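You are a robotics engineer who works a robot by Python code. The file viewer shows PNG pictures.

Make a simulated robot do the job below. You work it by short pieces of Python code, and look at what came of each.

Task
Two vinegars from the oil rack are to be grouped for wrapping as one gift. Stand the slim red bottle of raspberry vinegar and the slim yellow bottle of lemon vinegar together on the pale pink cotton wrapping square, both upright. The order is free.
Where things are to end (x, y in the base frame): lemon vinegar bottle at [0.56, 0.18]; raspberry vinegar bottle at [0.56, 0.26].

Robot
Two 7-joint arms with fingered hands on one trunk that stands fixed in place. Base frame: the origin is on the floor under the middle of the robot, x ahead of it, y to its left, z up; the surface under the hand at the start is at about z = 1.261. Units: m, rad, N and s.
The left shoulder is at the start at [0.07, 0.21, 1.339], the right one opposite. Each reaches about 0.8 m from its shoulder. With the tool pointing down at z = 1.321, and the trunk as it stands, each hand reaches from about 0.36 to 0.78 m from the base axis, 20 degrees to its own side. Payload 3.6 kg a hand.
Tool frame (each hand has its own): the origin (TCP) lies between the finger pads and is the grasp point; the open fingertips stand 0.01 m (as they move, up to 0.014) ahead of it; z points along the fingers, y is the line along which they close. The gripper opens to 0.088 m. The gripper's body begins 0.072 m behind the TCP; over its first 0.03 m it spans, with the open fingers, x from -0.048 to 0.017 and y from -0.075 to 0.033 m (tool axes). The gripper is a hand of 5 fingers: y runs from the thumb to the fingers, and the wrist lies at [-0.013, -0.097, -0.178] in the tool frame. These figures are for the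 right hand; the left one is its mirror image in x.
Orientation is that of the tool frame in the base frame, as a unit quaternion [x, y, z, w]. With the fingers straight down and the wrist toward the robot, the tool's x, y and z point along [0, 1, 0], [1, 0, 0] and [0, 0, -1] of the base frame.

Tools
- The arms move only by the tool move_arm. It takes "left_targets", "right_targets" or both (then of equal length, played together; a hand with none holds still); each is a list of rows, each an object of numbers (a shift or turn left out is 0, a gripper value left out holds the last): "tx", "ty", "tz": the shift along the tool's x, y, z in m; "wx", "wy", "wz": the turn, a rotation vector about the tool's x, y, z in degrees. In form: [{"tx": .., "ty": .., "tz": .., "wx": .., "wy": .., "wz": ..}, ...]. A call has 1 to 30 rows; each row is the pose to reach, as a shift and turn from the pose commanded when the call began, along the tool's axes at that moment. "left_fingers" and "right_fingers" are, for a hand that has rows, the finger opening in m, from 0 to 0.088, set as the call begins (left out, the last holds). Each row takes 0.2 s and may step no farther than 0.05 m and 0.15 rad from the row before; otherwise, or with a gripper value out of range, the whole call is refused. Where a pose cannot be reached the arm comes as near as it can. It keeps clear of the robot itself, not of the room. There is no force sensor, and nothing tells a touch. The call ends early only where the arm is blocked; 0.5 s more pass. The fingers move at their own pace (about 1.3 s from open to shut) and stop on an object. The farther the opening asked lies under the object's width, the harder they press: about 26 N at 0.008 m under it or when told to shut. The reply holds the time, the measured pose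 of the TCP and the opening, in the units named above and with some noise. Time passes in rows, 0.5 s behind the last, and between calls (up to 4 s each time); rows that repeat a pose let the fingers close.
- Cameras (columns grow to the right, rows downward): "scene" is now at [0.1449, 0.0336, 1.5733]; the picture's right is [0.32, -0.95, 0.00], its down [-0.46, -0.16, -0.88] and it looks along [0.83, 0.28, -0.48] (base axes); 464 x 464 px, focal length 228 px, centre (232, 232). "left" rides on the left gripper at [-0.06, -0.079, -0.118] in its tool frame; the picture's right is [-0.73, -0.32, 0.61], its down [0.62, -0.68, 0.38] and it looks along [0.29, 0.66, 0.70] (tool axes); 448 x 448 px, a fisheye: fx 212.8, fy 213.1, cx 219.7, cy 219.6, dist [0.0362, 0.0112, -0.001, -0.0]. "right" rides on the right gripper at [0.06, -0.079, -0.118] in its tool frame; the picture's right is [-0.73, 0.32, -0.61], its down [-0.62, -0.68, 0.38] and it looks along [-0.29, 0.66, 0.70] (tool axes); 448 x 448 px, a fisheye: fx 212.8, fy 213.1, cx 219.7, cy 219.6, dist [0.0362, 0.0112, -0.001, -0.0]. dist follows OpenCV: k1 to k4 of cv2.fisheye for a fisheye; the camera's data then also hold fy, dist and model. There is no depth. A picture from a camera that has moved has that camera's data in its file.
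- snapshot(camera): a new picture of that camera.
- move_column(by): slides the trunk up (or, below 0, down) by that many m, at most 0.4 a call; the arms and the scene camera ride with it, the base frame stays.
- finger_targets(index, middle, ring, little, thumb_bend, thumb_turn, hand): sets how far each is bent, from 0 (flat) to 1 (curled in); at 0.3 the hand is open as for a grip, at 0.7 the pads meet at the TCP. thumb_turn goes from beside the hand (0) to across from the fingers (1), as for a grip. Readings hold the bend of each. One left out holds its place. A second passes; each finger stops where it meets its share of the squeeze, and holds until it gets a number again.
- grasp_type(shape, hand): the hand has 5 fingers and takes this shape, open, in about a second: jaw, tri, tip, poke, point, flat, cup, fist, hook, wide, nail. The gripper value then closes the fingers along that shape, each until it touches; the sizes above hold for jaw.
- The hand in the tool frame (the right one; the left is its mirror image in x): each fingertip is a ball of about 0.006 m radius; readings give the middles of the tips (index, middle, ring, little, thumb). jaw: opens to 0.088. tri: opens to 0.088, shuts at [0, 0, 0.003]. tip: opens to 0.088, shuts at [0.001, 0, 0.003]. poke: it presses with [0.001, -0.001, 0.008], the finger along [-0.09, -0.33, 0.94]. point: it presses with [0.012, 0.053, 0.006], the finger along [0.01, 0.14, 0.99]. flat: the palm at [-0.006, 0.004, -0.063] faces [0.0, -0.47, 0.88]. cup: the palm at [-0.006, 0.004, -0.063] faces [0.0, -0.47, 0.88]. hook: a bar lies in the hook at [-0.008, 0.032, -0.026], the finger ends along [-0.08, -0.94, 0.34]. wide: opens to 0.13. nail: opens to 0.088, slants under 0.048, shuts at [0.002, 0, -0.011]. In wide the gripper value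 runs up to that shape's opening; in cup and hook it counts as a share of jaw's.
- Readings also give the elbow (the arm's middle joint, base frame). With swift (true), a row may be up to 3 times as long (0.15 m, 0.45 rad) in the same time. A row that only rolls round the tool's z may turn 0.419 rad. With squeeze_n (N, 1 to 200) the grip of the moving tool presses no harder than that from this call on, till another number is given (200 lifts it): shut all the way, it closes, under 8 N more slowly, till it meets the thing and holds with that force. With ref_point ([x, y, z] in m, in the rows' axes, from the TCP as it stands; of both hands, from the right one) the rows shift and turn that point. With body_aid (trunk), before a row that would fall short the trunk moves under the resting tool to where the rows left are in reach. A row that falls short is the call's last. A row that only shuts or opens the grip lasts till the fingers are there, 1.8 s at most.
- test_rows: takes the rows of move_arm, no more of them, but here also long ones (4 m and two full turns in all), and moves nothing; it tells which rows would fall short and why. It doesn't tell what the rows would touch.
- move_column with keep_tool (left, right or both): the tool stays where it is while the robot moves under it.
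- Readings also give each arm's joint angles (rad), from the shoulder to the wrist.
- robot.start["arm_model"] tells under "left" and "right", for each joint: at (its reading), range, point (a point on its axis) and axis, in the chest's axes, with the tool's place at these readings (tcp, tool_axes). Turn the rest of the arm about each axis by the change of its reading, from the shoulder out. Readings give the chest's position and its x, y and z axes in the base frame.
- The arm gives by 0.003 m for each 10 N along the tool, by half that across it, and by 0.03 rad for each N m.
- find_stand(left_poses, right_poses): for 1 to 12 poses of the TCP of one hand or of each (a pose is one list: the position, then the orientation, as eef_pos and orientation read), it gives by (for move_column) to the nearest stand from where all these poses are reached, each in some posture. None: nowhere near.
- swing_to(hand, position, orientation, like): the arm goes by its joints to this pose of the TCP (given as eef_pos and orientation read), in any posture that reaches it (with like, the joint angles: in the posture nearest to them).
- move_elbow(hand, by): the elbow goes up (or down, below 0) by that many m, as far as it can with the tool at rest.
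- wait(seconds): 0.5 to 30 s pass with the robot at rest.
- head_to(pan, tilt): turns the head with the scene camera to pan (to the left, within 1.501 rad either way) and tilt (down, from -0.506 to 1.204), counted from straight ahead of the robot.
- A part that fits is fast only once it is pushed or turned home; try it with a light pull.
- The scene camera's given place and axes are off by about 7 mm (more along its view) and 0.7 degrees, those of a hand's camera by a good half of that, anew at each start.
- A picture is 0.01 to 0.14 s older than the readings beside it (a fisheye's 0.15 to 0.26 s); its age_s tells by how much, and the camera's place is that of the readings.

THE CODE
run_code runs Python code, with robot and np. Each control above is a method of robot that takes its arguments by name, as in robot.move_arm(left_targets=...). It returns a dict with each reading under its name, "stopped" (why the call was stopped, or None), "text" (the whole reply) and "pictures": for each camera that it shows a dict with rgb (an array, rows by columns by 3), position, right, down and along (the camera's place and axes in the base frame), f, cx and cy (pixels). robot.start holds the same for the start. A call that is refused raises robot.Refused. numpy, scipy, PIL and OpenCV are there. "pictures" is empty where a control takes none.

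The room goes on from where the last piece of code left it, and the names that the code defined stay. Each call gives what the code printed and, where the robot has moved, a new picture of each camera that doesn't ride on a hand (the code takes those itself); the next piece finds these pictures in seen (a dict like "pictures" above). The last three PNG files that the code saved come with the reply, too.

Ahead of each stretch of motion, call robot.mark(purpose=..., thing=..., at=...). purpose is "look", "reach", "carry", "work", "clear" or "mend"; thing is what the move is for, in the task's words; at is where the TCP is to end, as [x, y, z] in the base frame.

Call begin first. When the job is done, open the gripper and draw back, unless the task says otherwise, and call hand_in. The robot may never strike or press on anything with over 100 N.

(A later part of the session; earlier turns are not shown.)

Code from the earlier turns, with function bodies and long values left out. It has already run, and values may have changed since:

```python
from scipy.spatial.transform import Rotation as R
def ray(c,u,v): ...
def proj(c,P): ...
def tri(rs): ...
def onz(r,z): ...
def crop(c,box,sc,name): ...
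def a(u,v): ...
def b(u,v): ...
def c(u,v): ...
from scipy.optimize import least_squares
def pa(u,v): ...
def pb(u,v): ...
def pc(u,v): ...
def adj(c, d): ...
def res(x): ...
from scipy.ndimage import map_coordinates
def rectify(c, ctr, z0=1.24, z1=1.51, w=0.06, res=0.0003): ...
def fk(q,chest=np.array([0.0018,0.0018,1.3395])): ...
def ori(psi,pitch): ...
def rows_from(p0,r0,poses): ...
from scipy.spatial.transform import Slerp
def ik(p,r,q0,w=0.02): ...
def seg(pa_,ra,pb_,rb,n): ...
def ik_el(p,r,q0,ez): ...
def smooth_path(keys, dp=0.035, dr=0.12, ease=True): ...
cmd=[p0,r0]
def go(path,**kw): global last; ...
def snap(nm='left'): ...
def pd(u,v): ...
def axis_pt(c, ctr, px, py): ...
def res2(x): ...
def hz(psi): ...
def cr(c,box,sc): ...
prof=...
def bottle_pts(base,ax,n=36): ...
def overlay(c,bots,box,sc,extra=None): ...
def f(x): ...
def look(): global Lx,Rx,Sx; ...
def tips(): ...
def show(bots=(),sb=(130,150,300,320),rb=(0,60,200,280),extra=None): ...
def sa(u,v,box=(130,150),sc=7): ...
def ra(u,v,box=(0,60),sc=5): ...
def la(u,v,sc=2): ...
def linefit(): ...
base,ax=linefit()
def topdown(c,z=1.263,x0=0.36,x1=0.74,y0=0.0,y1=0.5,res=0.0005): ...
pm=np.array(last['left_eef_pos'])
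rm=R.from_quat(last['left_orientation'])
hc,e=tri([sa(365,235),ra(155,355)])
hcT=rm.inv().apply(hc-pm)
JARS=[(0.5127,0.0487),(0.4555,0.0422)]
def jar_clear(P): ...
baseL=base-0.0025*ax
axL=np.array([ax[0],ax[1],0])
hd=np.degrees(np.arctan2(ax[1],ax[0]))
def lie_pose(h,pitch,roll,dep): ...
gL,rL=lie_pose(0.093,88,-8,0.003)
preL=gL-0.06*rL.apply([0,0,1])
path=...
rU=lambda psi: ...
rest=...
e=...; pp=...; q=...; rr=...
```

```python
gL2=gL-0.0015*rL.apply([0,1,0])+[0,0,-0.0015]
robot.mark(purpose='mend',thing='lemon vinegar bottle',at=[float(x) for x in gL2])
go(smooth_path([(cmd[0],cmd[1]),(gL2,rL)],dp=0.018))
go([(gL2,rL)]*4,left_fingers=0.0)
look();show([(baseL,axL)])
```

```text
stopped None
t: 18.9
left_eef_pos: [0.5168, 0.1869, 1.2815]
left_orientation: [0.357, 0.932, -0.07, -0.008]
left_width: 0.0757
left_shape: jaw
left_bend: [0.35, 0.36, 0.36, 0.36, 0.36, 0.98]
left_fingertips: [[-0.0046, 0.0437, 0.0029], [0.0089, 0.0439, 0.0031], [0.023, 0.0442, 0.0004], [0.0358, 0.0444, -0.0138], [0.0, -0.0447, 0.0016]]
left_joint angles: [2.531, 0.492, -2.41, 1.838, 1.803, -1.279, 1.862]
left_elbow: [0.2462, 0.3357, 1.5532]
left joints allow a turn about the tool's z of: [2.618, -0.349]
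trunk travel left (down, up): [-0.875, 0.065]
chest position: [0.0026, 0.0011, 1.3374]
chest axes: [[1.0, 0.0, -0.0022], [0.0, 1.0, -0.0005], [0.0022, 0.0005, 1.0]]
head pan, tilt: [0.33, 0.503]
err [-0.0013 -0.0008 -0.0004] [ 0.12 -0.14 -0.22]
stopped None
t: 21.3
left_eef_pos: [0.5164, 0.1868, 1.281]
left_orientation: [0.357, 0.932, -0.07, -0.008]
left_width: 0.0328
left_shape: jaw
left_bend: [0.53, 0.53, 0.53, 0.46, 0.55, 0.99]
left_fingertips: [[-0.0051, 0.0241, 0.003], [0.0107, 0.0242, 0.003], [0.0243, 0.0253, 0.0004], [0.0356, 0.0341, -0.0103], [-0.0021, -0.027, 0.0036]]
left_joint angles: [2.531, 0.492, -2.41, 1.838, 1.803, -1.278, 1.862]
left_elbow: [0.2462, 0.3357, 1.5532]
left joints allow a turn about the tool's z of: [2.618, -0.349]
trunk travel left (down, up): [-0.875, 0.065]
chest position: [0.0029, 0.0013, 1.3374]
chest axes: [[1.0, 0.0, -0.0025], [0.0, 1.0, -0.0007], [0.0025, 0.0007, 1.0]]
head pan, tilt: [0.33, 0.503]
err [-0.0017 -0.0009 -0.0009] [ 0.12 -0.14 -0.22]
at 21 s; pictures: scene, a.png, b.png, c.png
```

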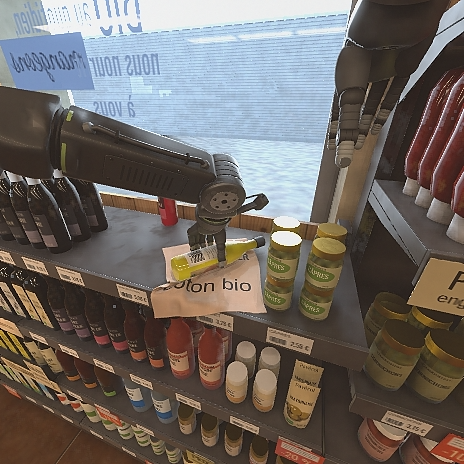

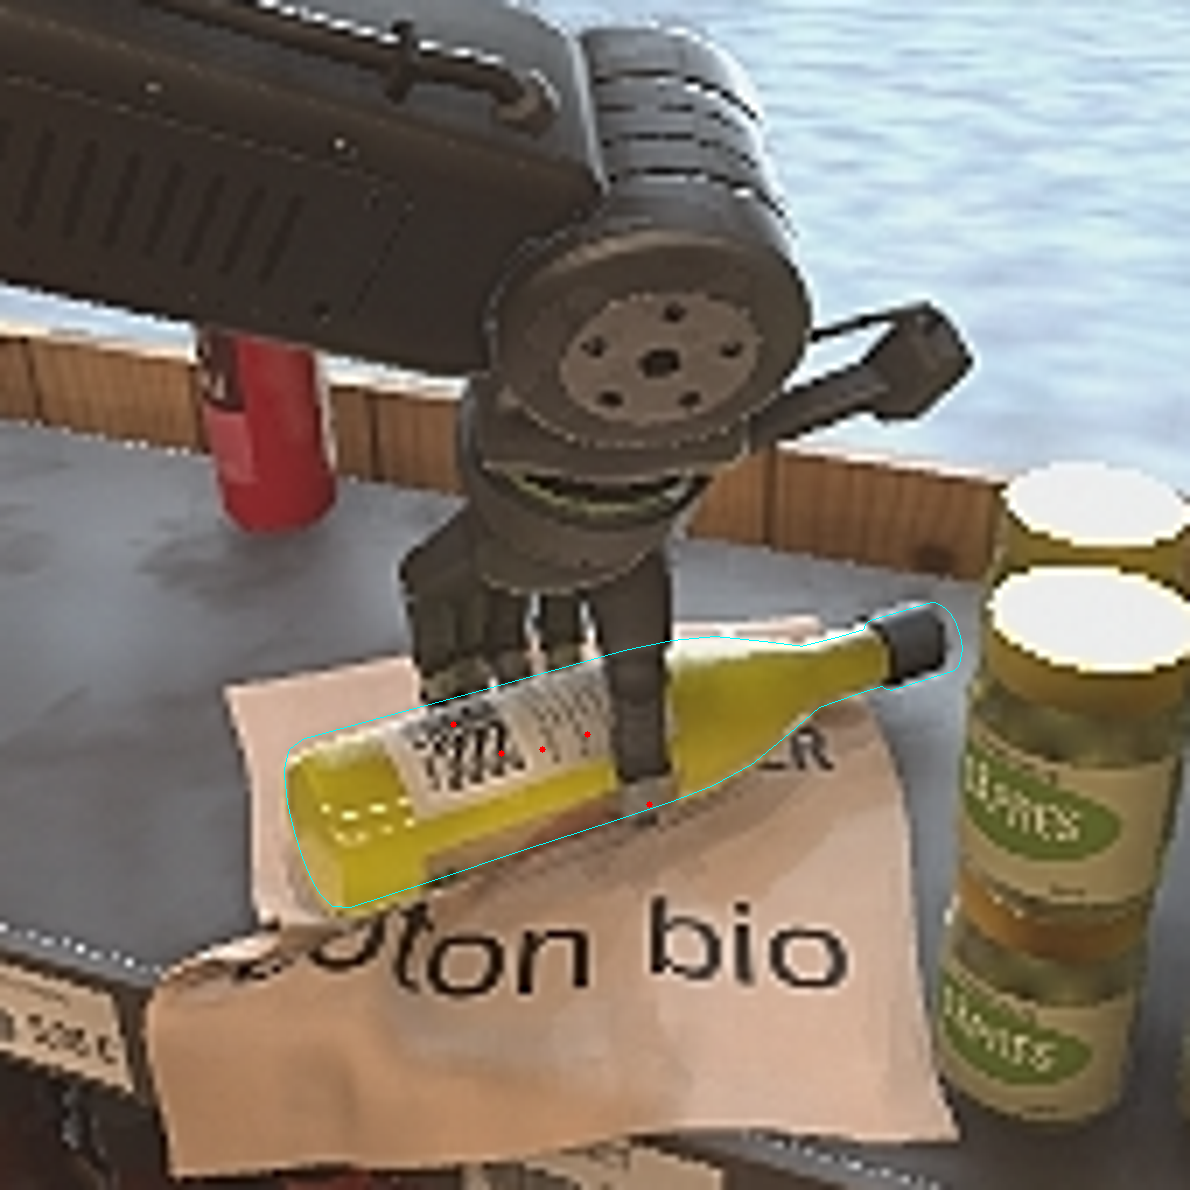

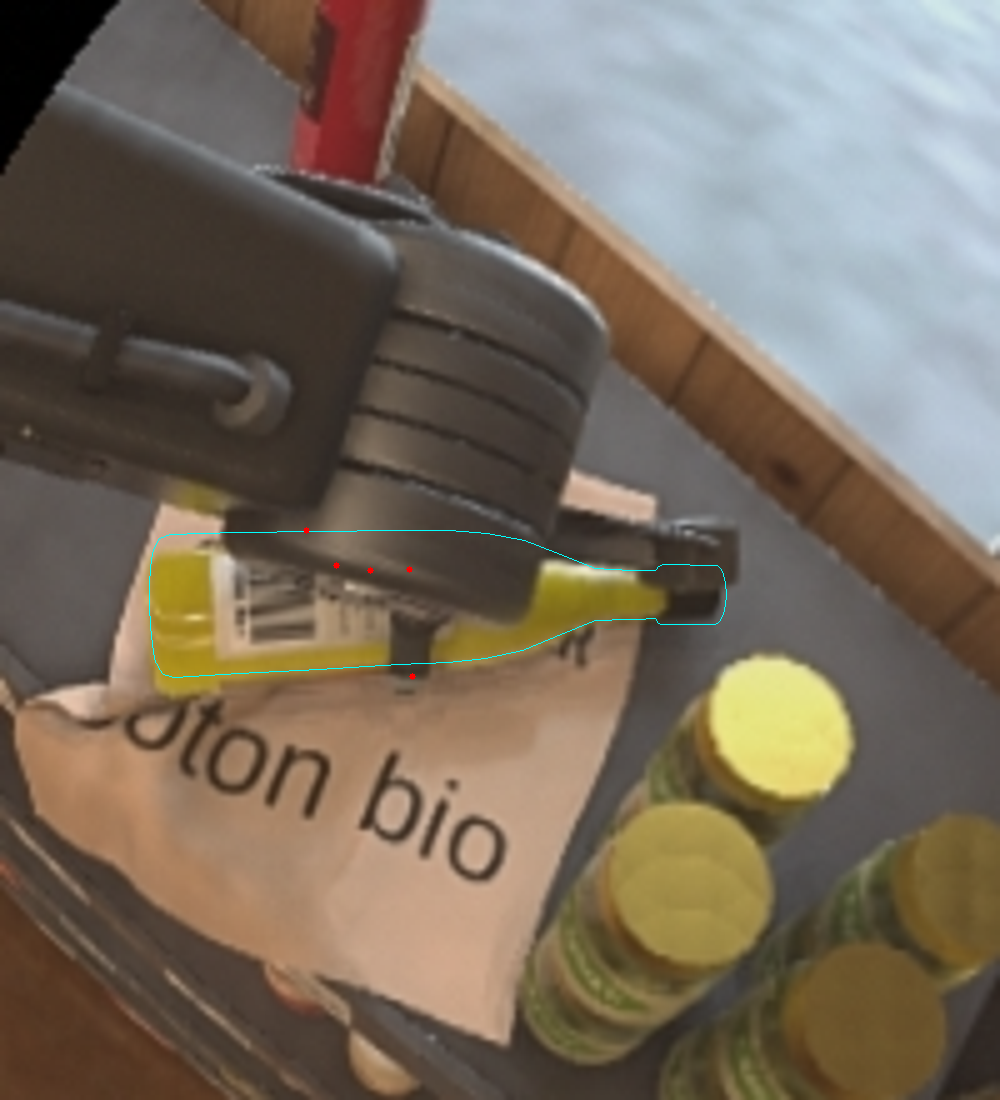

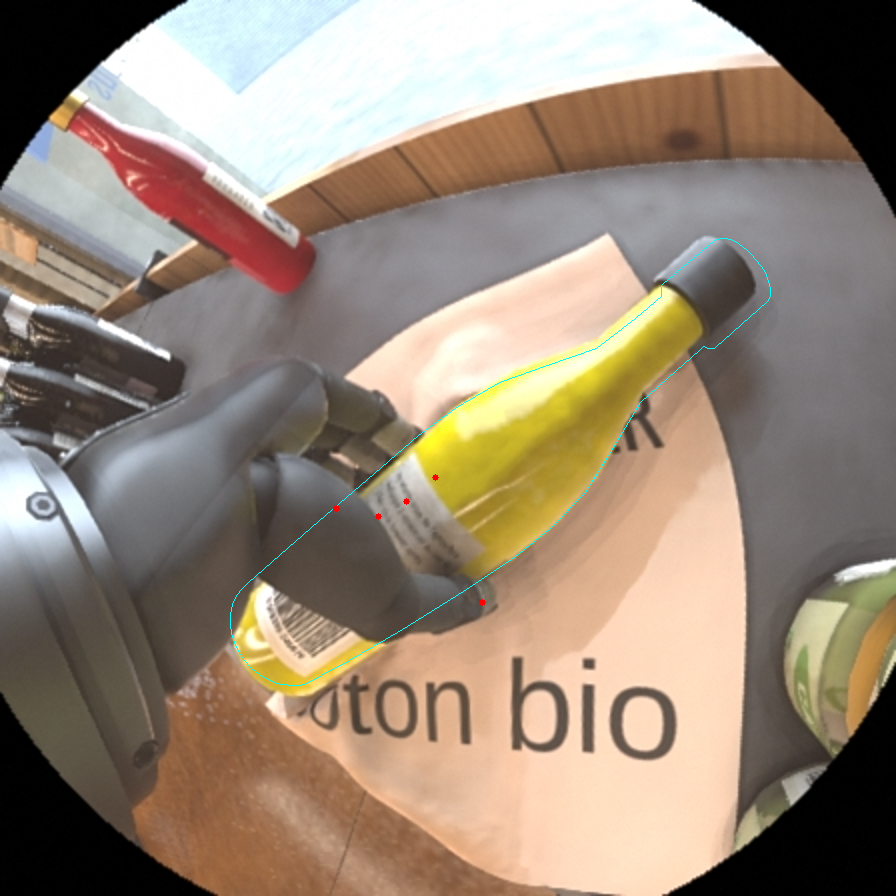

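```python
def colmap(c,kind):
    im=c['rgb'].astype(float)
    if kind=='y': return (np.minimum(im[...,0],im[...,1])-im[...,2])/(im[...,:2].max(2)+20)
    return (im[...,0]-np.maximum(im[...,1],im[...,2]))/(im[...,0]+20)
def sil(c,base,ax,hs):
    out=[]
    for h in hs:
        r=np.interp(h,*prof.T);dr=(np.interp(h+.002,*prof.T)-np.interp(h-.002,*prof.T))/.004
        ctr=base+h*ax;v=c['position']-ctr;va=v@ax;vp=v-va*ax;D=np.linalg.norm(vp);e1=vp/D;e2=np.cross(ax,e1)
        cs=np.clip((r+dr*va)/D,-1,1);sn=np.sqrt(1-cs*cs)
        for sg in (1,-1): out.append((ctr+r*(cs*e1+sg*sn*e2),sg*e2,h))
    return out
def fit_bottle(views,base,ax,kind='y',cap=None,its=4,thr=0.3,verbose=True):
    # edges of the coloured glass in all views, plus optional rays through the cap's middle
    hs=np.r_[np.arange(0.008,0.166,0.004),np.arange(0.176,0.196,0.003)]
    for it in range(its):
        E=[];W=0.009 if it<2 else 0.004
        for c in views:
            m=colmap(c,kind);off=0 if c.get('model')=='fisheye' else -0.5
            for j,(P,n,h) in enumerate(sil(c,base,ax,hs)):
                ts=np.arange(-W-.003,W+.003,0.00025);uv=proj(c,P+np.outer(ts,n))+off
                val=map_coordinates(m,[uv[:,1],uv[:,0]],order=1)
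                g=val[:-16]-val[16:];k=np.argmax(g)
                if g[k]>thr*0.7 and val[k]>thr and 0<k<len(g)-1:
                    mid=(val[k]+val[k+16])/2;kk=k+np.argmax(val[k:k+17]<mid);E.append((c,j,uv[kk]-off))
        e1=np.cross(ax,[0.3,0.5,0.81]);e1/=np.linalg.norm(e1);e2=np.cross(ax,e1);rays=[ray(c,*uv) for c,j,uv in E]
        def mk(x):
            a_=ax+x[3]*e1+x[4]*e2;a_/=np.linalg.norm(a_);return base+0.1*ax+x[:3]-0.1*a_,a_
        def f(x):
            b_,a_=mk(x);S={id(c):sil(c,b_,a_,hs) for c in views};r=[]
            for (c,j,uv),(o,d) in zip(E,rays):
                P,n,h=S[id(c)][j];v=P-o;v=v-(v@d)*d;r.append(v@n+x[5])
            for o,d in (cap or []): r+=list(3*np.cross(b_+0.2115*a_-o,d))
            return np.r_[r,0.05*x[:3],0.005*x[3:5],2*x[5]]
        o=least_squares(f,np.zeros(6),loss='cauchy',f_scale=0.001);base,ax=mk(o.x)
    if verbose: print('edges',[sum(c is v for c,_,_ in E) for v in views],'median res',np.median(np.abs(o.fun[:len(E)])).round(4),'base',base.round(4),'axis',ax.round(3))
    return base,ax
def inhand(base,ax):
    pm=np.array(last['left_eef_pos']);rm=R.from_quat(last['left_orientation'])
    bT,aT=rm.inv().apply(base-pm),rm.inv().apply(ax);h=-bT[0]/aT[0]
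    print('in tool: axis',aT.round(3),'passes',(bT+h*aT).round(4),'at h',round(h,4))
    for tip in last['left_fingertips']:
        v=np.array(tip)-bT;hh=v@aT;print('  tip h %.3f r %.4f'%(hh,np.linalg.norm(v-hh*aT)),end='')
    print();return bT,aT
b2,a2=fit_bottle([Sx,Rx,Lx],baseL,axL,cap=[sa(908,644),la(706,286)])
bT,aT=inhand(b2,a2);show([(b2,a2)])
```

```text
edges [31, 22, 58] median res 0.0008 base [0.4447 0.2479 1.2859] axis [ 0.764 -0.645 -0.002]
in tool: axis [-0.999  0.032  0.033] passes [ 0.     -0.0003 -0.0048] at h 0.094
  tip h 0.100 r 0.0254  tip h 0.084 r 0.0261  tip h 0.071 r 0.0270  tip h 0.059 r 0.0358  tip h 0.096 r 0.0280
at 21 s; pictures: a.png, b.png, c.png
```

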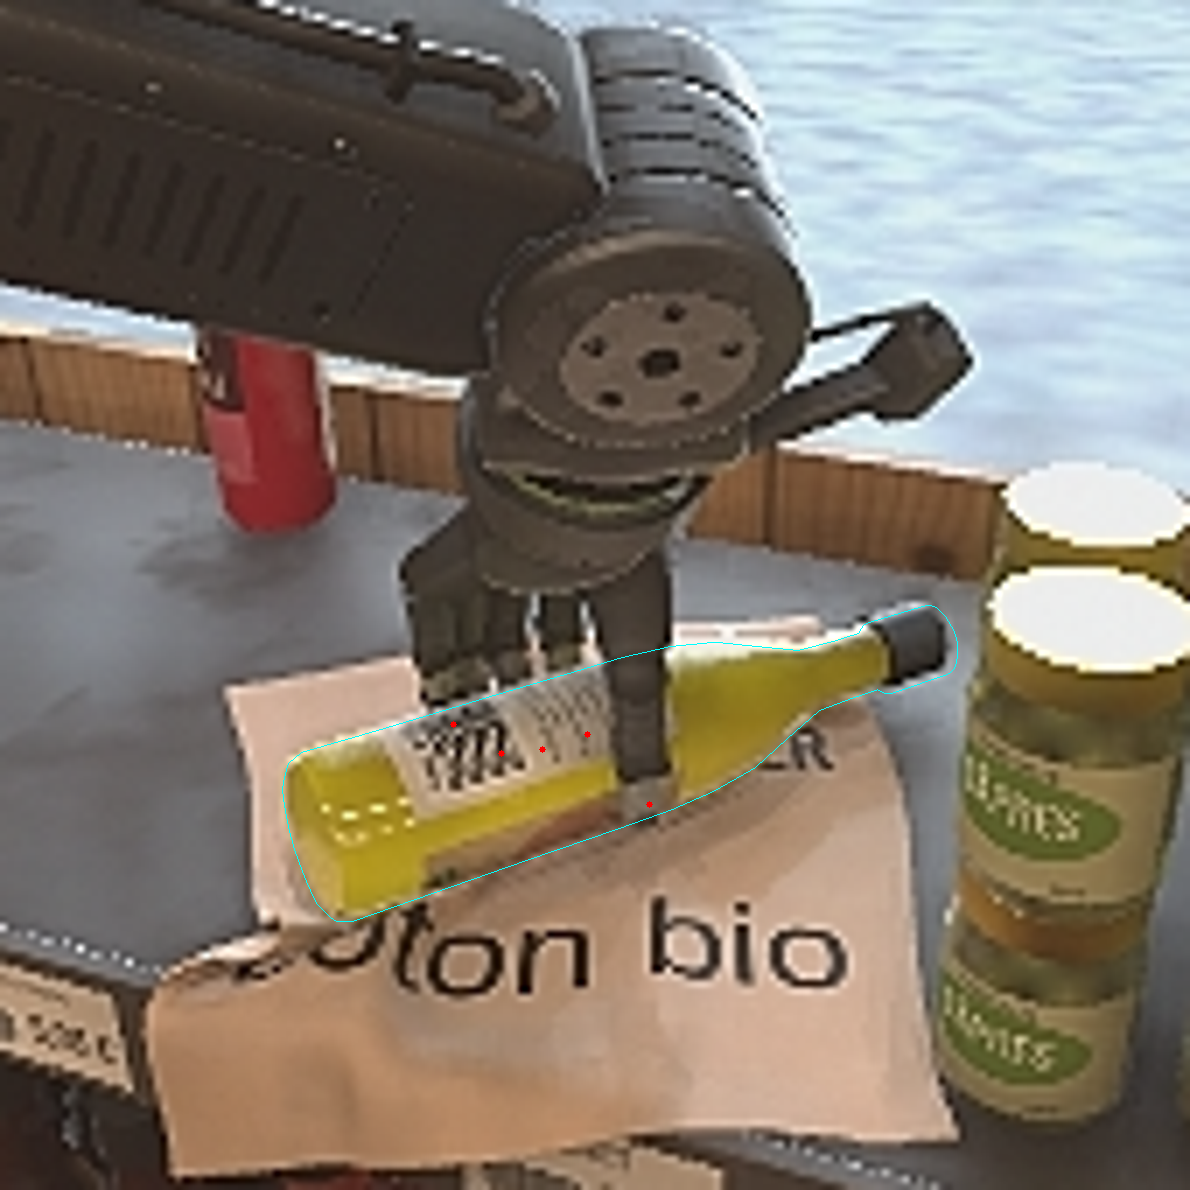

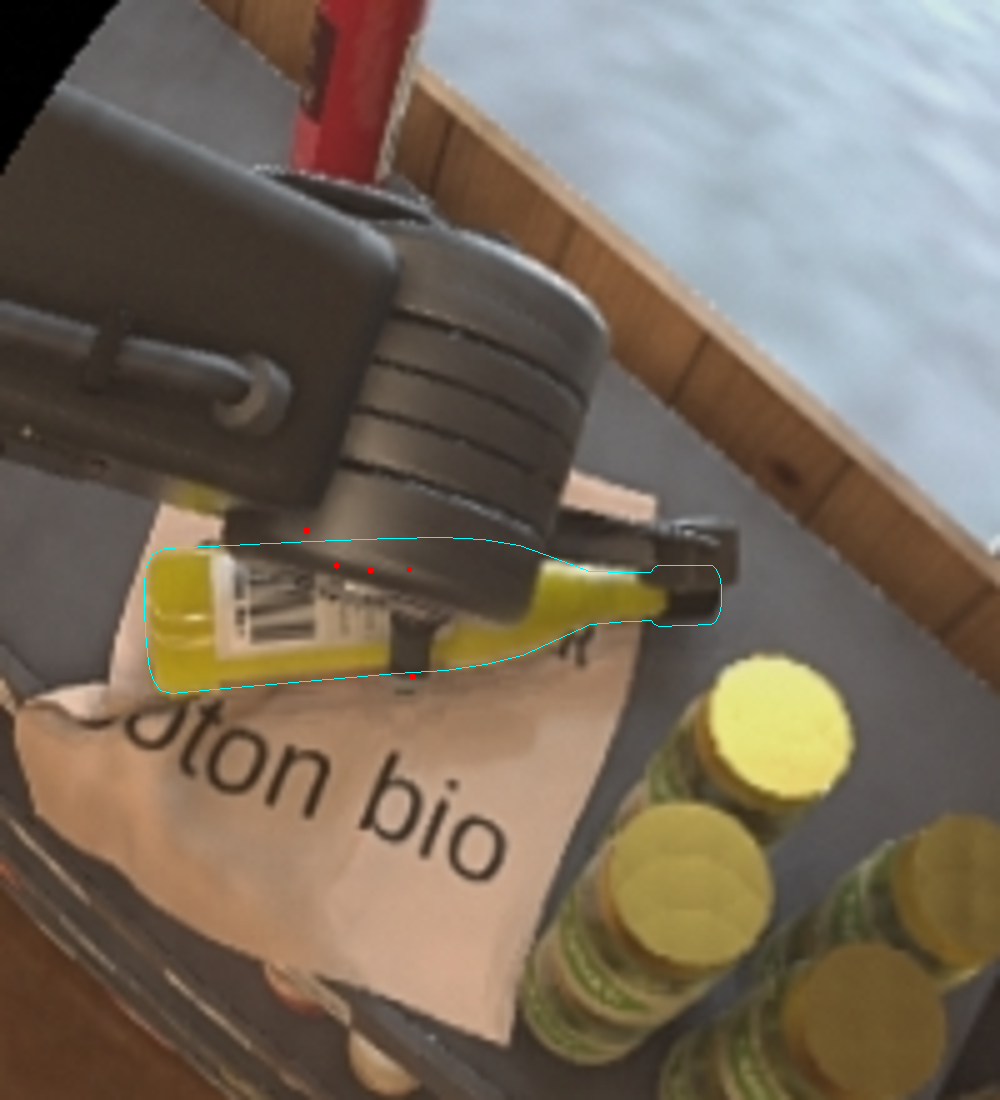

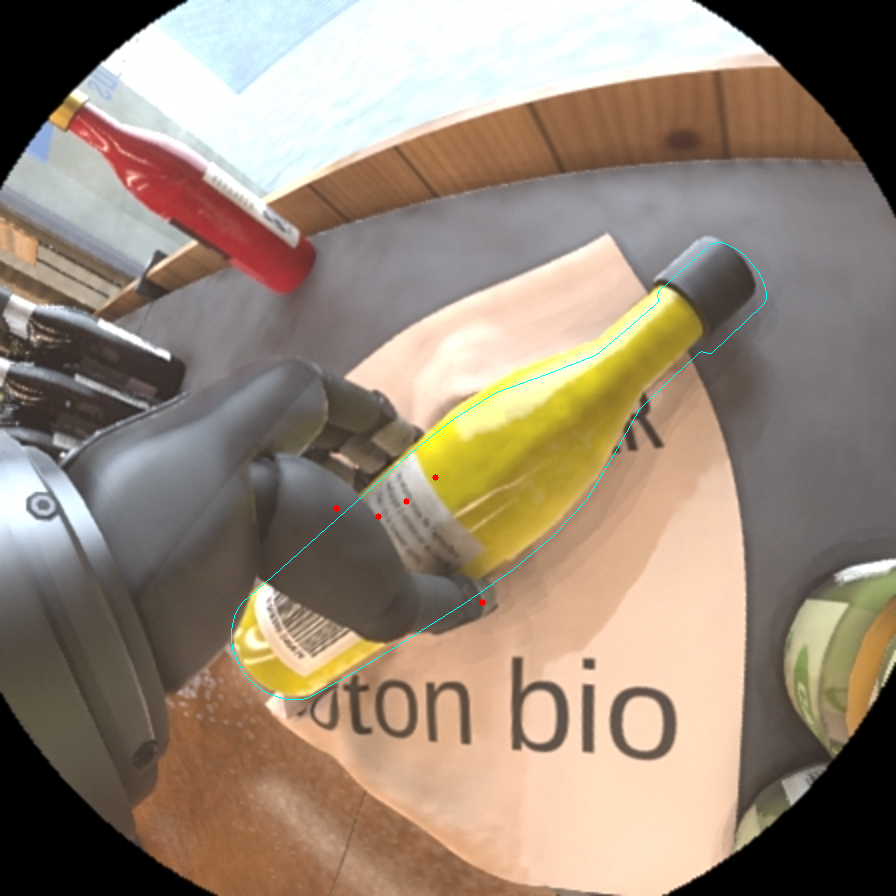

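```python
up=cmd[0]+[0,0,0.045]
robot.mark(purpose='mend',thing='lemon vinegar bottle',at=[float(x) for x in up])
go([(cmd[0]+[0,0,d],rL) for d in (0.004,0.012,0.022,0.033,0.042,0.045)])
look()
def world(bT,aT):
    pm=np.array(last['left_eef_pos']);rm=R.from_quat(last['left_orientation']);return pm+rm.apply(bT),rm.apply(aT)
b2,a2=fit_bottle([Sx,Rx,Lx],*world(bT,aT));bT,aT=inhand(b2,a2);show([(b2,a2)])
```

```text
stopped None
t: 22.9
left_eef_pos: [0.5196, 0.1875, 1.3254]
left_orientation: [0.356, 0.932, -0.07, -0.008]
left_width: 0.0309
left_shape: jaw
left_bend: [0.53, 0.54, 0.54, 0.46, 0.55, 0.98]
left_fingertips: [[-0.0035, 0.0247, 0.0042], [0.0098, 0.0231, 0.0037], [0.0243, 0.0238, 0.0014], [0.0355, 0.034, -0.0103], [-0.0039, -0.0272, 0.0029]]
left_joint angles: [2.573, 0.496, -2.358, 1.756, 1.864, -1.368, 1.77]
left_elbow: [0.2368, 0.3393, 1.5623]
left joints allow a turn about the tool's z of: [2.443, -0.349]
trunk travel left (down, up): [-0.875, 0.065]
chest position: [0.0039, 0.0004, 1.3393]
chest axes: [[1.0, 0.0, -0.0028], [0.0, 1.0, -0.0007], [0.0028, 0.0007, 1.0]]
head pan, tilt: [0.33, 0.503]
err [ 0.0015 -0.0002 -0.0015] [ 0.12 -0.13 -0.12]
edges [6, 8, 26] median res 0.0006 base [0.5135 0.1901 1.3348] axis [ 0.846 -0.511 -0.154]
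in tool: axis [-0.966  0.204  0.161] passes [ 0.     -0.0021 -0.0082] at h 0.0061
  tip h 0.017 r 0.0277  tip h 0.004 r 0.0295  tip h -0.010 r 0.0329  tip h -0.021 r 0.0428  tip h 0.007 r 0.0277
at 23 s; pictures: scene, a.png, b.png, c.png
```

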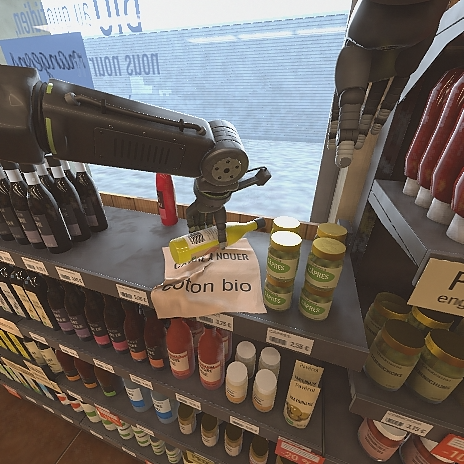

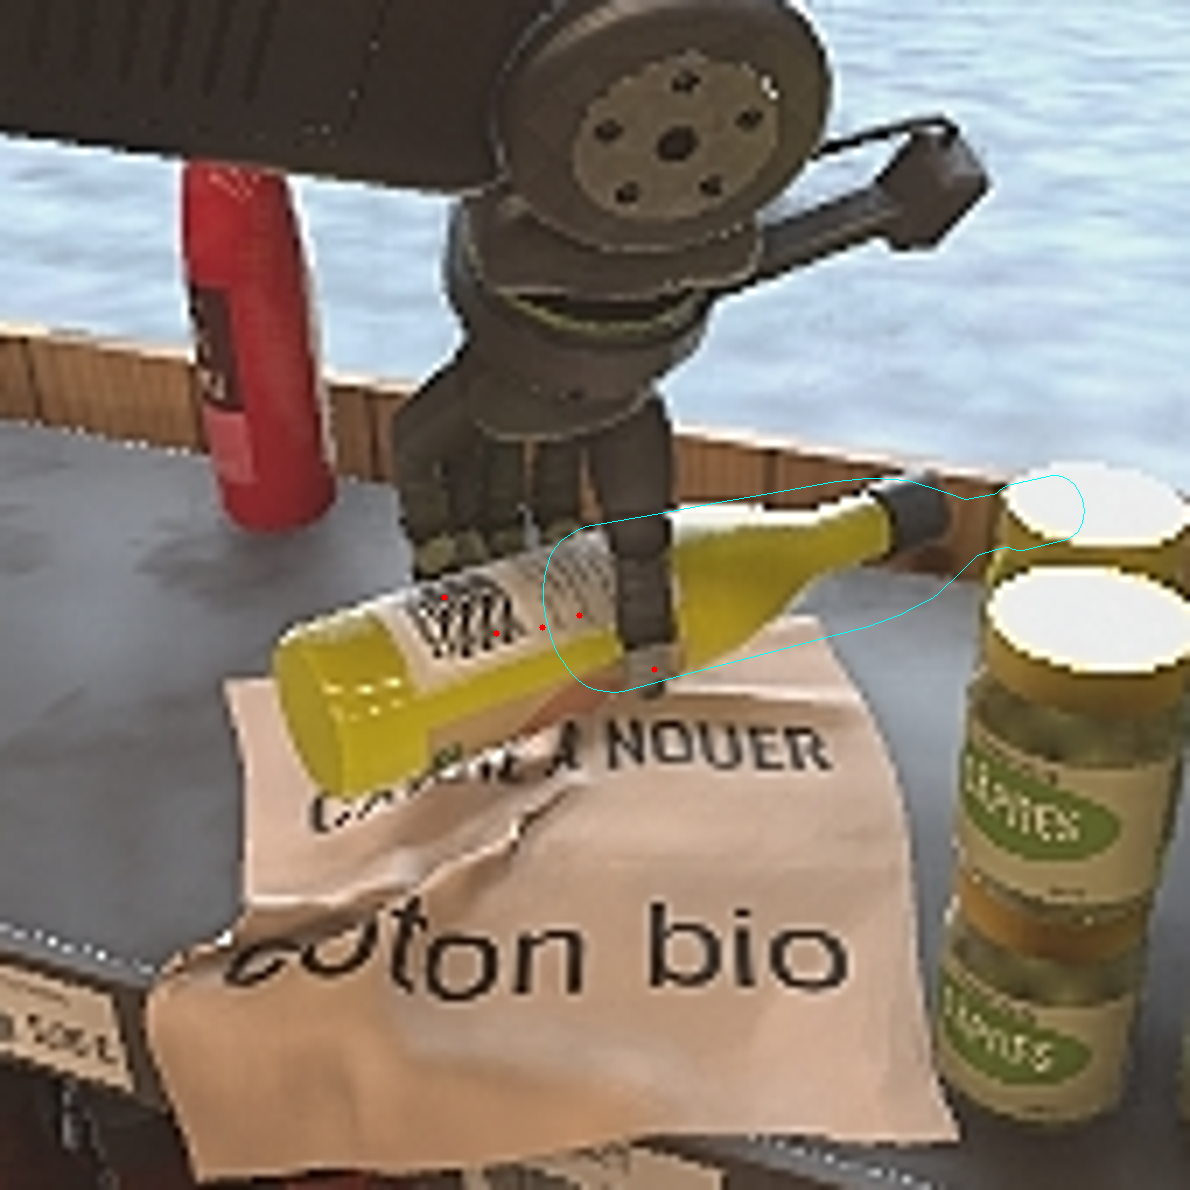

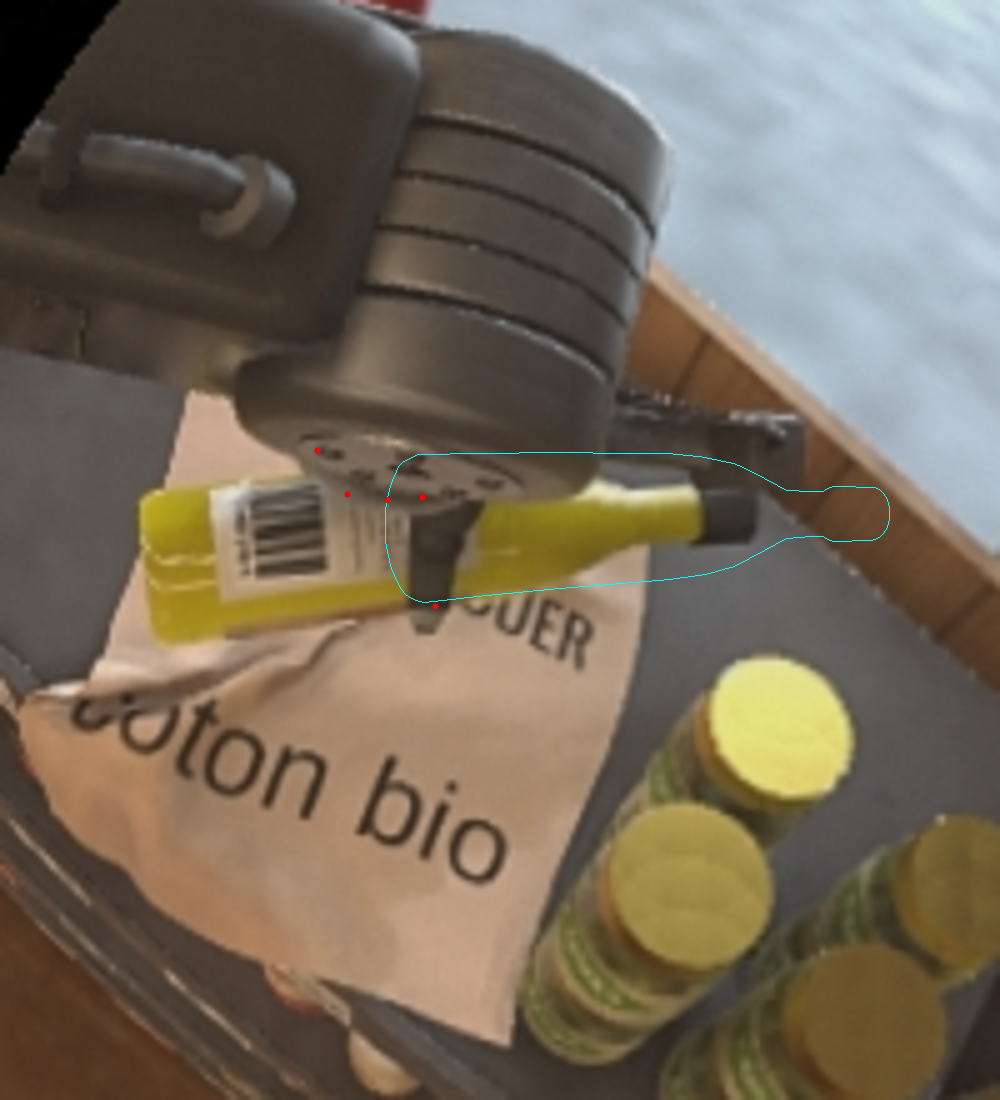

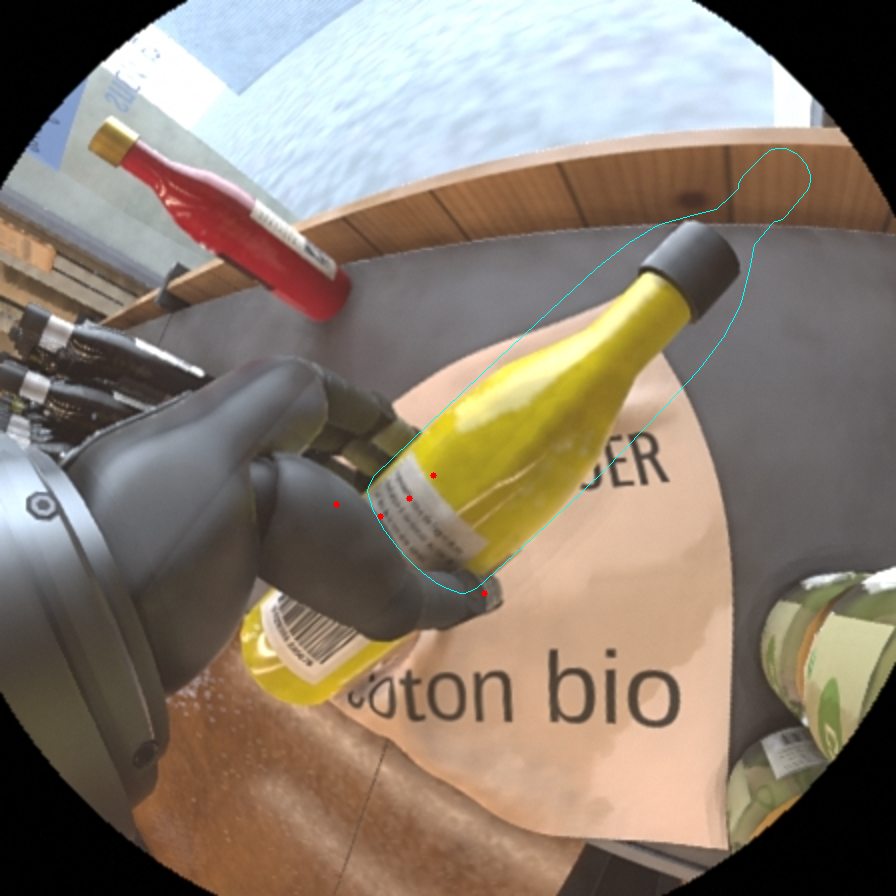

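```python
bT0=np.array([0.094*0.999,-0.0033,-0.008]);aT0=np.array([-0.995,0.09,0.0]);aT0/=np.linalg.norm(aT0)
def capray(c,base,ax,kind='y'):
    # centroid of the cap's pixels near where it is expected
    uv=proj(c,base+0.2115*ax)[0];rad=c['f']*0.024/np.linalg.norm(base+0.2115*ax-c['position'])
    off=0 if c.get('model')=='fisheye' else 0.5
    return ray(c,*uv)
capc,e=tri([sa(908,512),la(689,270)]);print(capc,e)
b0,a0=world(bT0,aT0);a0=(capc-(b0+0.094*a0));a0/=np.linalg.norm(a0);b0=capc-0.2115*a0
b2,a2=fit_bottle([Sx,Lx],b0,a0,cap=[sa(908,512),la(689,270)]);bT,aT=inhand(b2,a2);show([(b2,a2)])
```

```text
[0.61877222 0.11765567 1.33104585] [0.0007, 0.0007]
edges [32, 62] median res 0.0005 base [0.4467 0.2427 1.3286] axis [ 0.807 -0.59   0.016]
in tool: axis [-0.995  0.098  0.006] passes [ 0.      0.0009 -0.0048] at h 0.0914
  tip h 0.097 r 0.0250  tip h 0.084 r 0.0246  tip h 0.070 r 0.0260  tip h 0.059 r 0.0368  tip h 0.093 r 0.0294
at 23 s; pictures: a.png, b.png, c.png
```

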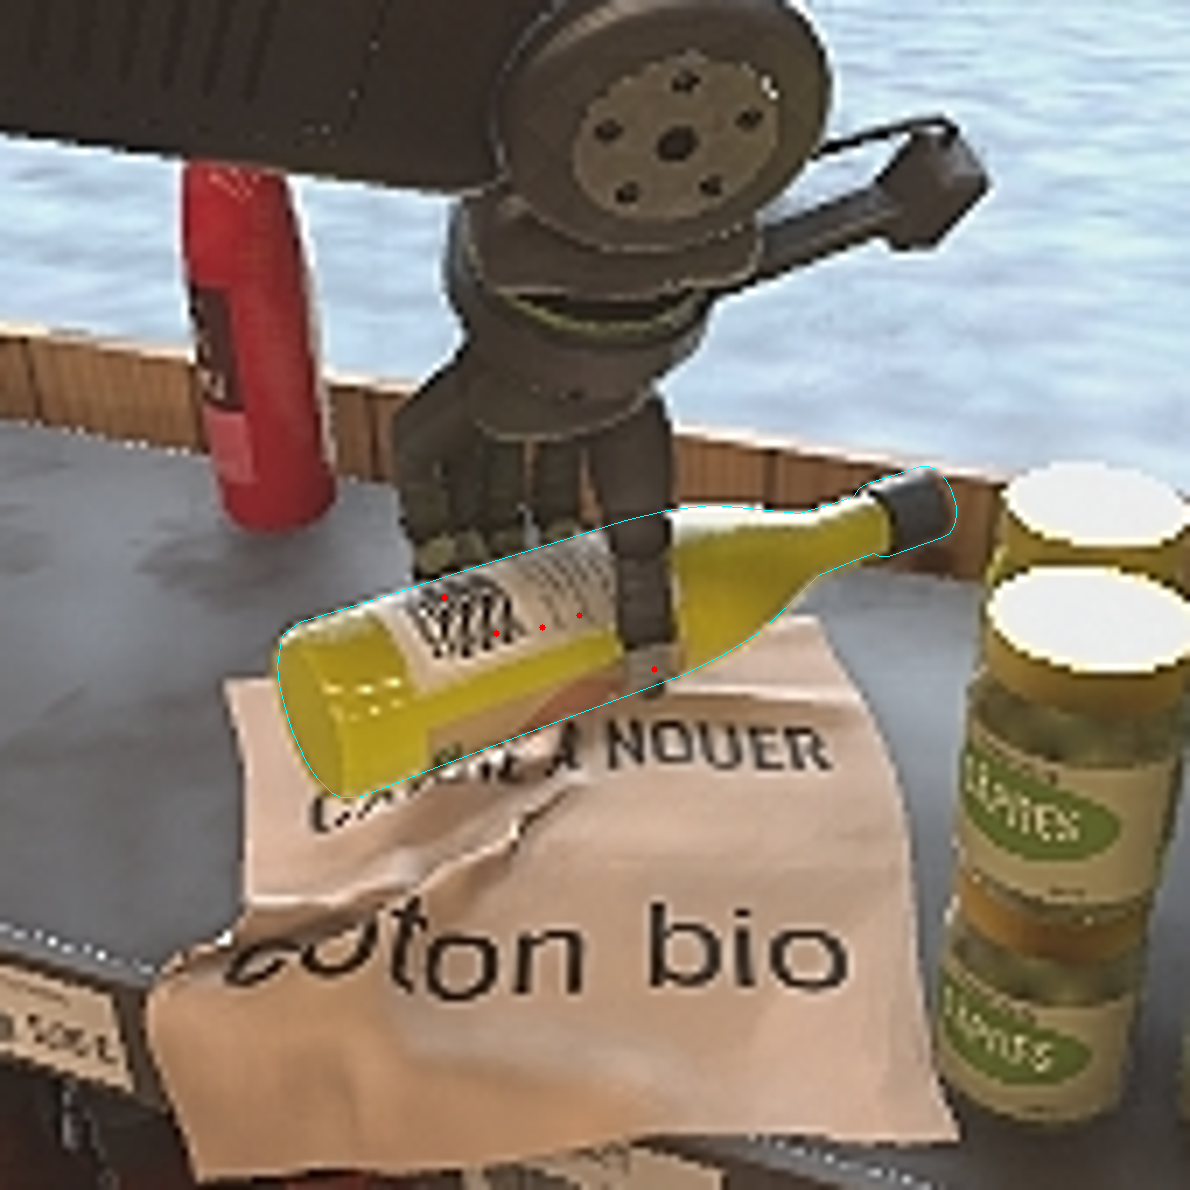

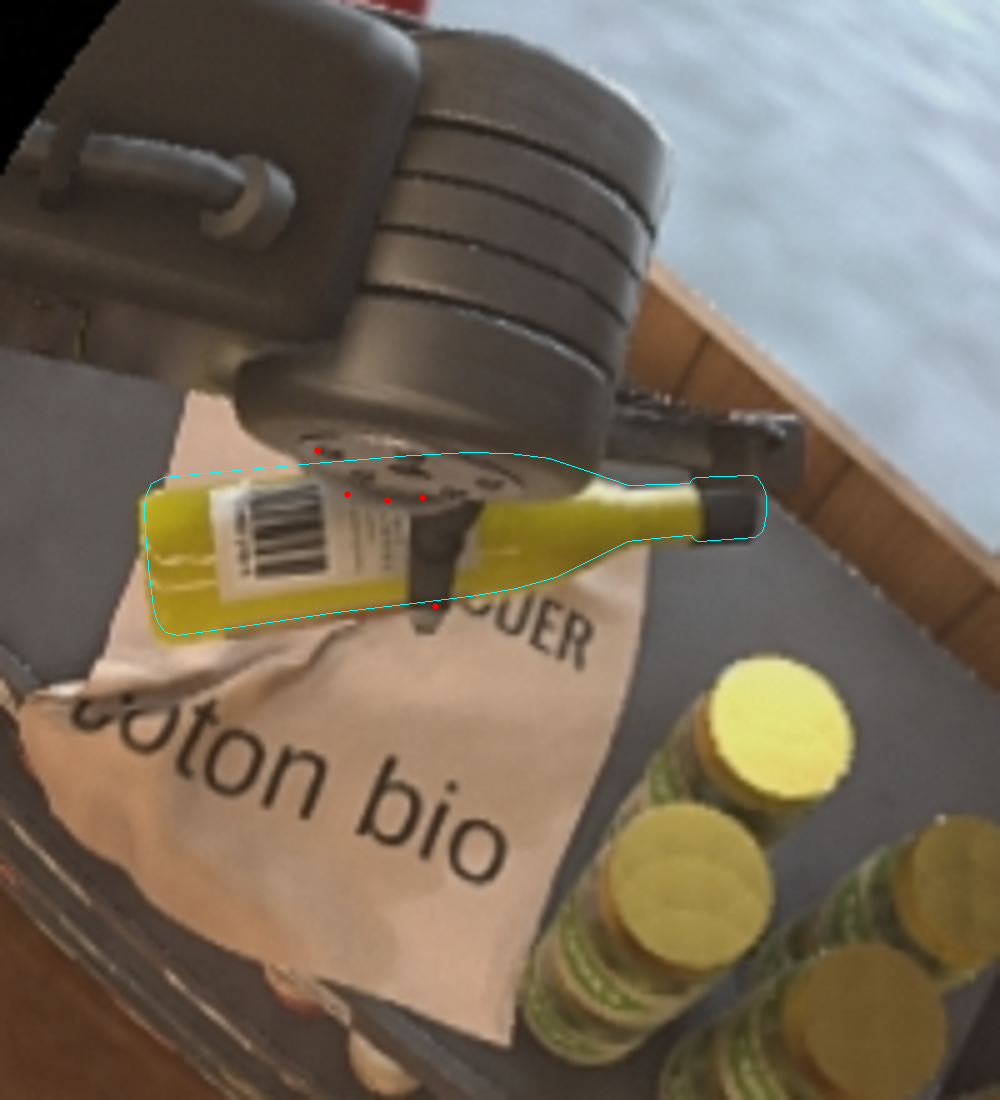

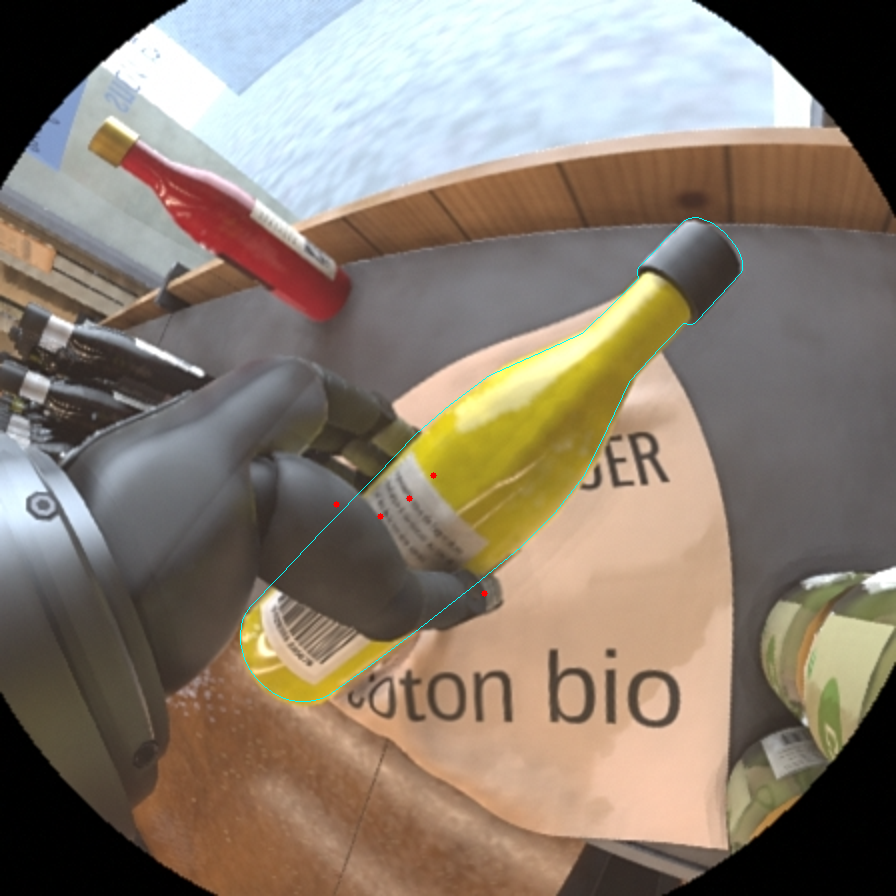

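```python
def upright(bT,aT,xy,zb,psi,tilt=None):
    u=aT/np.linalg.norm(aT);f_=np.array([0,0,1.])-u[2]*u;f_/=np.linalg.norm(f_)
    Mt=np.stack([f_,np.cross(u,f_),u],1);F=hz(psi);U=np.array([0,0,1.]);Mw=np.stack([F,np.cross(U,F),U],1)
    r=R.from_matrix(Mw@Mt.T);return np.r_[xy,zb]-r.apply(bT),r
def lowest(path,bT,aT): return np.array([np.vstack(bottle_pts(p+r.apply(bT),r.apply(aT),12))[:,2].min() for p,r in path])
PK=np.array([0.545,0.45])
for psi in (-15,-25,-35):
    pK,rK=upright(bT,aT,PK,1.261+0.025,psi)
    mid=Slerp([0,1],R.concatenate([cmd[1],rK]))
    path=smooth_path([(cmd[0],cmd[1]),(np.array([0.522,0.21,1.37]),mid(0.15)),(np.array([0.535,0.32,1.40]),mid(0.58)),(pK+[0,-0.02,0.012],mid(0.95)),(pK,rK)],dp=0.028,dr=0.1)
    rest=[(pK-[0,0,0.025],rK),(pK-[0,0,0.015]-0.07*hz(psi),rK),(np.array([0.49,0.32,1.38]),ori(-20,45)),(np.array([0.52,0.26,1.30]),ori(10,85)),(np.array([0.62,0.27,1.27]),ori(-15,85))]
    print(psi,len(path),robot.test_rows(left_targets=rows_from(cmd[0],cmd[1],path+rest))['text'].split('\n')[0])
    print(lowest(path,bT,aT).round(3))
    q=np.array(last['left_joint angles'])
    for i,(p,r) in enumerate(path):
        q,e=ik(p,r,q)
        if i%3==0 or i==len(path)-1: print('  ',p.round(3),q.round(2),round(e,3),fk(q)[2][3].round(2),fk(q)[2][5].round(2))
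```

```text
-15 18 left hand would fall short: row 22, 23 (row 22: joint 3, 6 at its end (1 is at the shoulder); short by 0.051 m and 0.454 rad; another posture of the arm reaches the last pose; with body_aid the robot looks for a place from which the rows are in reach)
[1.313 1.325 1.33  1.33  1.329 1.328 1.327 1.325 1.322 1.318 1.315 1.311
 1.308 1.304 1.301 1.298 1.291 1.286]
   [0.519 0.192 1.338] [ 2.59  0.52 -2.36  1.76  1.85 -1.35  1.79] 0.0 [0.23 0.35 1.57] [0.45 0.15 1.52]
   [0.524 0.223 1.377] [ 2.74  0.68 -2.4   1.9   1.68 -1.25  1.97] 0.0 [0.19 0.39 1.56] [0.41 0.2  1.54]
   [0.529 0.268 1.394] [ 2.84  0.88 -2.49  2.05  1.4  -1.16  2.19] 0.0 [0.15 0.44 1.53] [0.38 0.25 1.53]
   [0.535 0.318 1.4  ] [ 2.9   1.13 -2.57  2.16  1.03 -1.12  2.38] 0.0 [0.13 0.48 1.47] [0.35 0.3  1.49]
   [0.543 0.367 1.398] [ 2.84  1.4  -2.57  2.21  0.63 -1.08  2.55] 0.0 [0.11 0.51 1.4 ] [0.35 0.34 1.44]
   [0.549 0.422 1.39 ] [ 2.73  1.6  -2.57  2.17  0.2  -0.95  2.8 ] 0.0 [0.1  0.52 1.34] [0.35 0.38 1.38]
   [0.549 0.448 1.377] [ 2.66  1.66 -2.57  2.12  0.   -0.89  2.96] 0.0 [0.09 0.52 1.32] [0.35 0.4  1.35]
-25 18 left hand would fall short: row 22, 23 (row 22: joint 3, 6 at its end (1 is at the shoulder); short by 0.051 m and 0.454 rad; another posture of the arm reaches the last pose; with body_aid the robot looks for a place from which the rows are in reach)
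[1.313 1.325 1.33  1.33  1.329 1.328 1.327 1.324 1.322 1.318 1.315 1.311
 1.307 1.304 1.301 1.298 1.291 1.286]
   [0.519 0.192 1.338] [ 2.59  0.52 -2.36  1.76  1.85 -1.35  1.78] 0.0 [0.23 0.35 1.57] [0.45 0.16 1.53]
   [0.524 0.223 1.378] [ 2.73  0.7  -2.39  1.89  1.69 -1.24  1.93] 0.0 [0.19 0.39 1.56] [0.41 0.2  1.54]
   [0.529 0.268 1.394] [ 2.83  0.94 -2.47  2.03  1.43 -1.12  2.09] 0.0 [0.15 0.45 1.52] [0.38 0.26 1.53]
   [0.535 0.318 1.4  ] [ 2.9   1.22 -2.54  2.13  1.1  -1.04  2.23] 0.0 [0.12 0.49 1.45] [0.35 0.32 1.49]
   [0.543 0.367 1.398] [ 2.89  1.5  -2.57  2.16  0.74 -0.93  2.35] 0.0 [0.1  0.52 1.37] [0.35 0.37 1.44]
   [0.549 0.422 1.39 ] [ 2.81  1.72 -2.57  2.11  0.37 -0.72  2.55] 0.0 [0.08 0.52 1.31] [0.35 0.41 1.39]
   [0.549 0.447 1.377] [ 2.75  1.78 -2.57  2.06  0.16 -0.61  2.73] 0.0 [0.07 0.51 1.29] [0.35 0.44 1.35]
-35 17 left hand would fall short: row 20, 21, 22 (row 20: joint 6 at its end (1 is at the shoulder); short by 0.037 m and 0.175 rad; another posture of the arm reaches the last pose; with body_aid the robot looks for a place from which the rows are in reach)
[1.313 1.326 1.33  1.329 1.328 1.327 1.326 1.323 1.32  1.316 1.312 1.308
 1.305 1.301 1.298 1.291 1.286]
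   [0.519 0.192 1.339] [ 2.59  0.53 -2.36  1.76  1.85 -1.35  1.78] 0.0 [0.23 0.35 1.56] [0.45 0.16 1.53]
   [0.524 0.226 1.379] [ 2.73  0.74 -2.39  1.89  1.69 -1.21  1.89] 0.0 [0.18 0.4  1.55] [0.41 0.22 1.55]
   [0.53  0.275 1.395] [ 2.83  1.02 -2.46  2.02  1.44 -1.08  2.  ] 0.0 [0.14 0.46 1.5 ] [0.38 0.29 1.53]
   [0.536 0.328 1.4  ] [ 2.88  1.34 -2.5   2.1   1.14 -0.95  2.07] 0.0 [0.11 0.51 1.42] [0.35 0.35 1.49]
   [0.545 0.38  1.397] [ 2.87  1.63 -2.53  2.08  0.87 -0.74  2.12] 0.0 [0.09 0.52 1.33] [0.35 0.41 1.43]
   [0.548 0.438 1.383] [ 2.84  1.83 -2.57  1.98  0.62 -0.42  2.25] 0.0 [0.07 0.51 1.27] [0.35 0.46 1.37]
   [0.548 0.447 1.377] [ 2.82  1.85 -2.57  1.96  0.56 -0.37  2.3 ] 0.0 [0.07 0.51 1.27] [0.35 0.47 1.35]
at 23 s; pictures: scene
```

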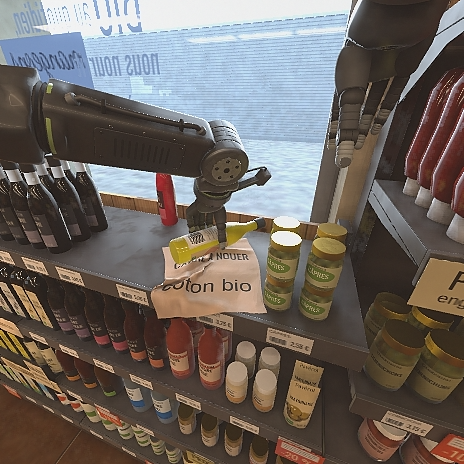

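```python
wf,e=tri([sa(677,143),ra(405,468)]);qq=np.array(last['left_joint angles']);print('wrist face from wrist centre',np.linalg.norm(wf-fk(qq,np.array(last['chest position']))[2][5]).round(3),e)
psi=-25
pK,rK=upright(bT,aT,PK,1.261+0.02,psi)
mid=Slerp([0,1],R.concatenate([cmd[1],rK]))
path=smooth_path([(cmd[0],cmd[1]),(np.array([0.522,0.21,1.37]),mid(0.15)),(np.array([0.535,0.32,1.40]),mid(0.58)),(pK+[0,-0.02,0.015],mid(0.95)),(pK,rK)],dp=0.026,dr=0.095)
t=robot.test_rows(left_targets=rows_from(cmd[0],cmd[1],path+[(pK-[0,0,0.022],rK)]))['text'].split('\n')[0];print(len(path),t)
if 'every' in t:
    robot.mark(purpose='mend',thing='lemon vinegar bottle',at=[float(x) for x in pK])
    go(path);look();show([world(bT,aT)],sb=(40,110,210,280),rb=(0,0,150,200))
```

```text
wrist face from wrist centre 0.035 [0.0003, 0.0003]
19 every row is in reach
stopped None
t: 27.2
left_eef_pos: [0.5502, 0.4459, 1.3725]
left_orientation: [0.188, 0.681, -0.119, 0.698]
left_width: 0.03
left_shape: jaw
left_bend: [0.54, 0.54, 0.54, 0.46, 0.55, 0.99]
left_fingertips: [[-0.0038, 0.0241, 0.0042], [0.0098, 0.0231, 0.0037], [0.0235, 0.0236, 0.0015], [0.0355, 0.034, -0.0103], [-0.0029, -0.0265, 0.0019]]
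left_joint angles: [2.416, 1.717, -2.297, 2.075, 0.066, -0.604, 2.885]
left_elbow: [0.0698, 0.519, 1.3085]
left joints allow a turn about the tool's z of: [0.349, -2.618]
trunk travel left (down, up): [-0.875, 0.065]
chest position: [0.0034, 0.002, 1.3378]
chest axes: [[1.0, 0.0, -0.0022], [0.0, 1.0, -0.002], [0.0022, 0.002, 1.0]]
head pan, tilt: [0.33, 0.503]
err [ 0.0012 -0.0013  0.0001] [ 0.22  0.12 -0.11]
at 27 s; pictures: scene, a.png, b.png, c.png
```

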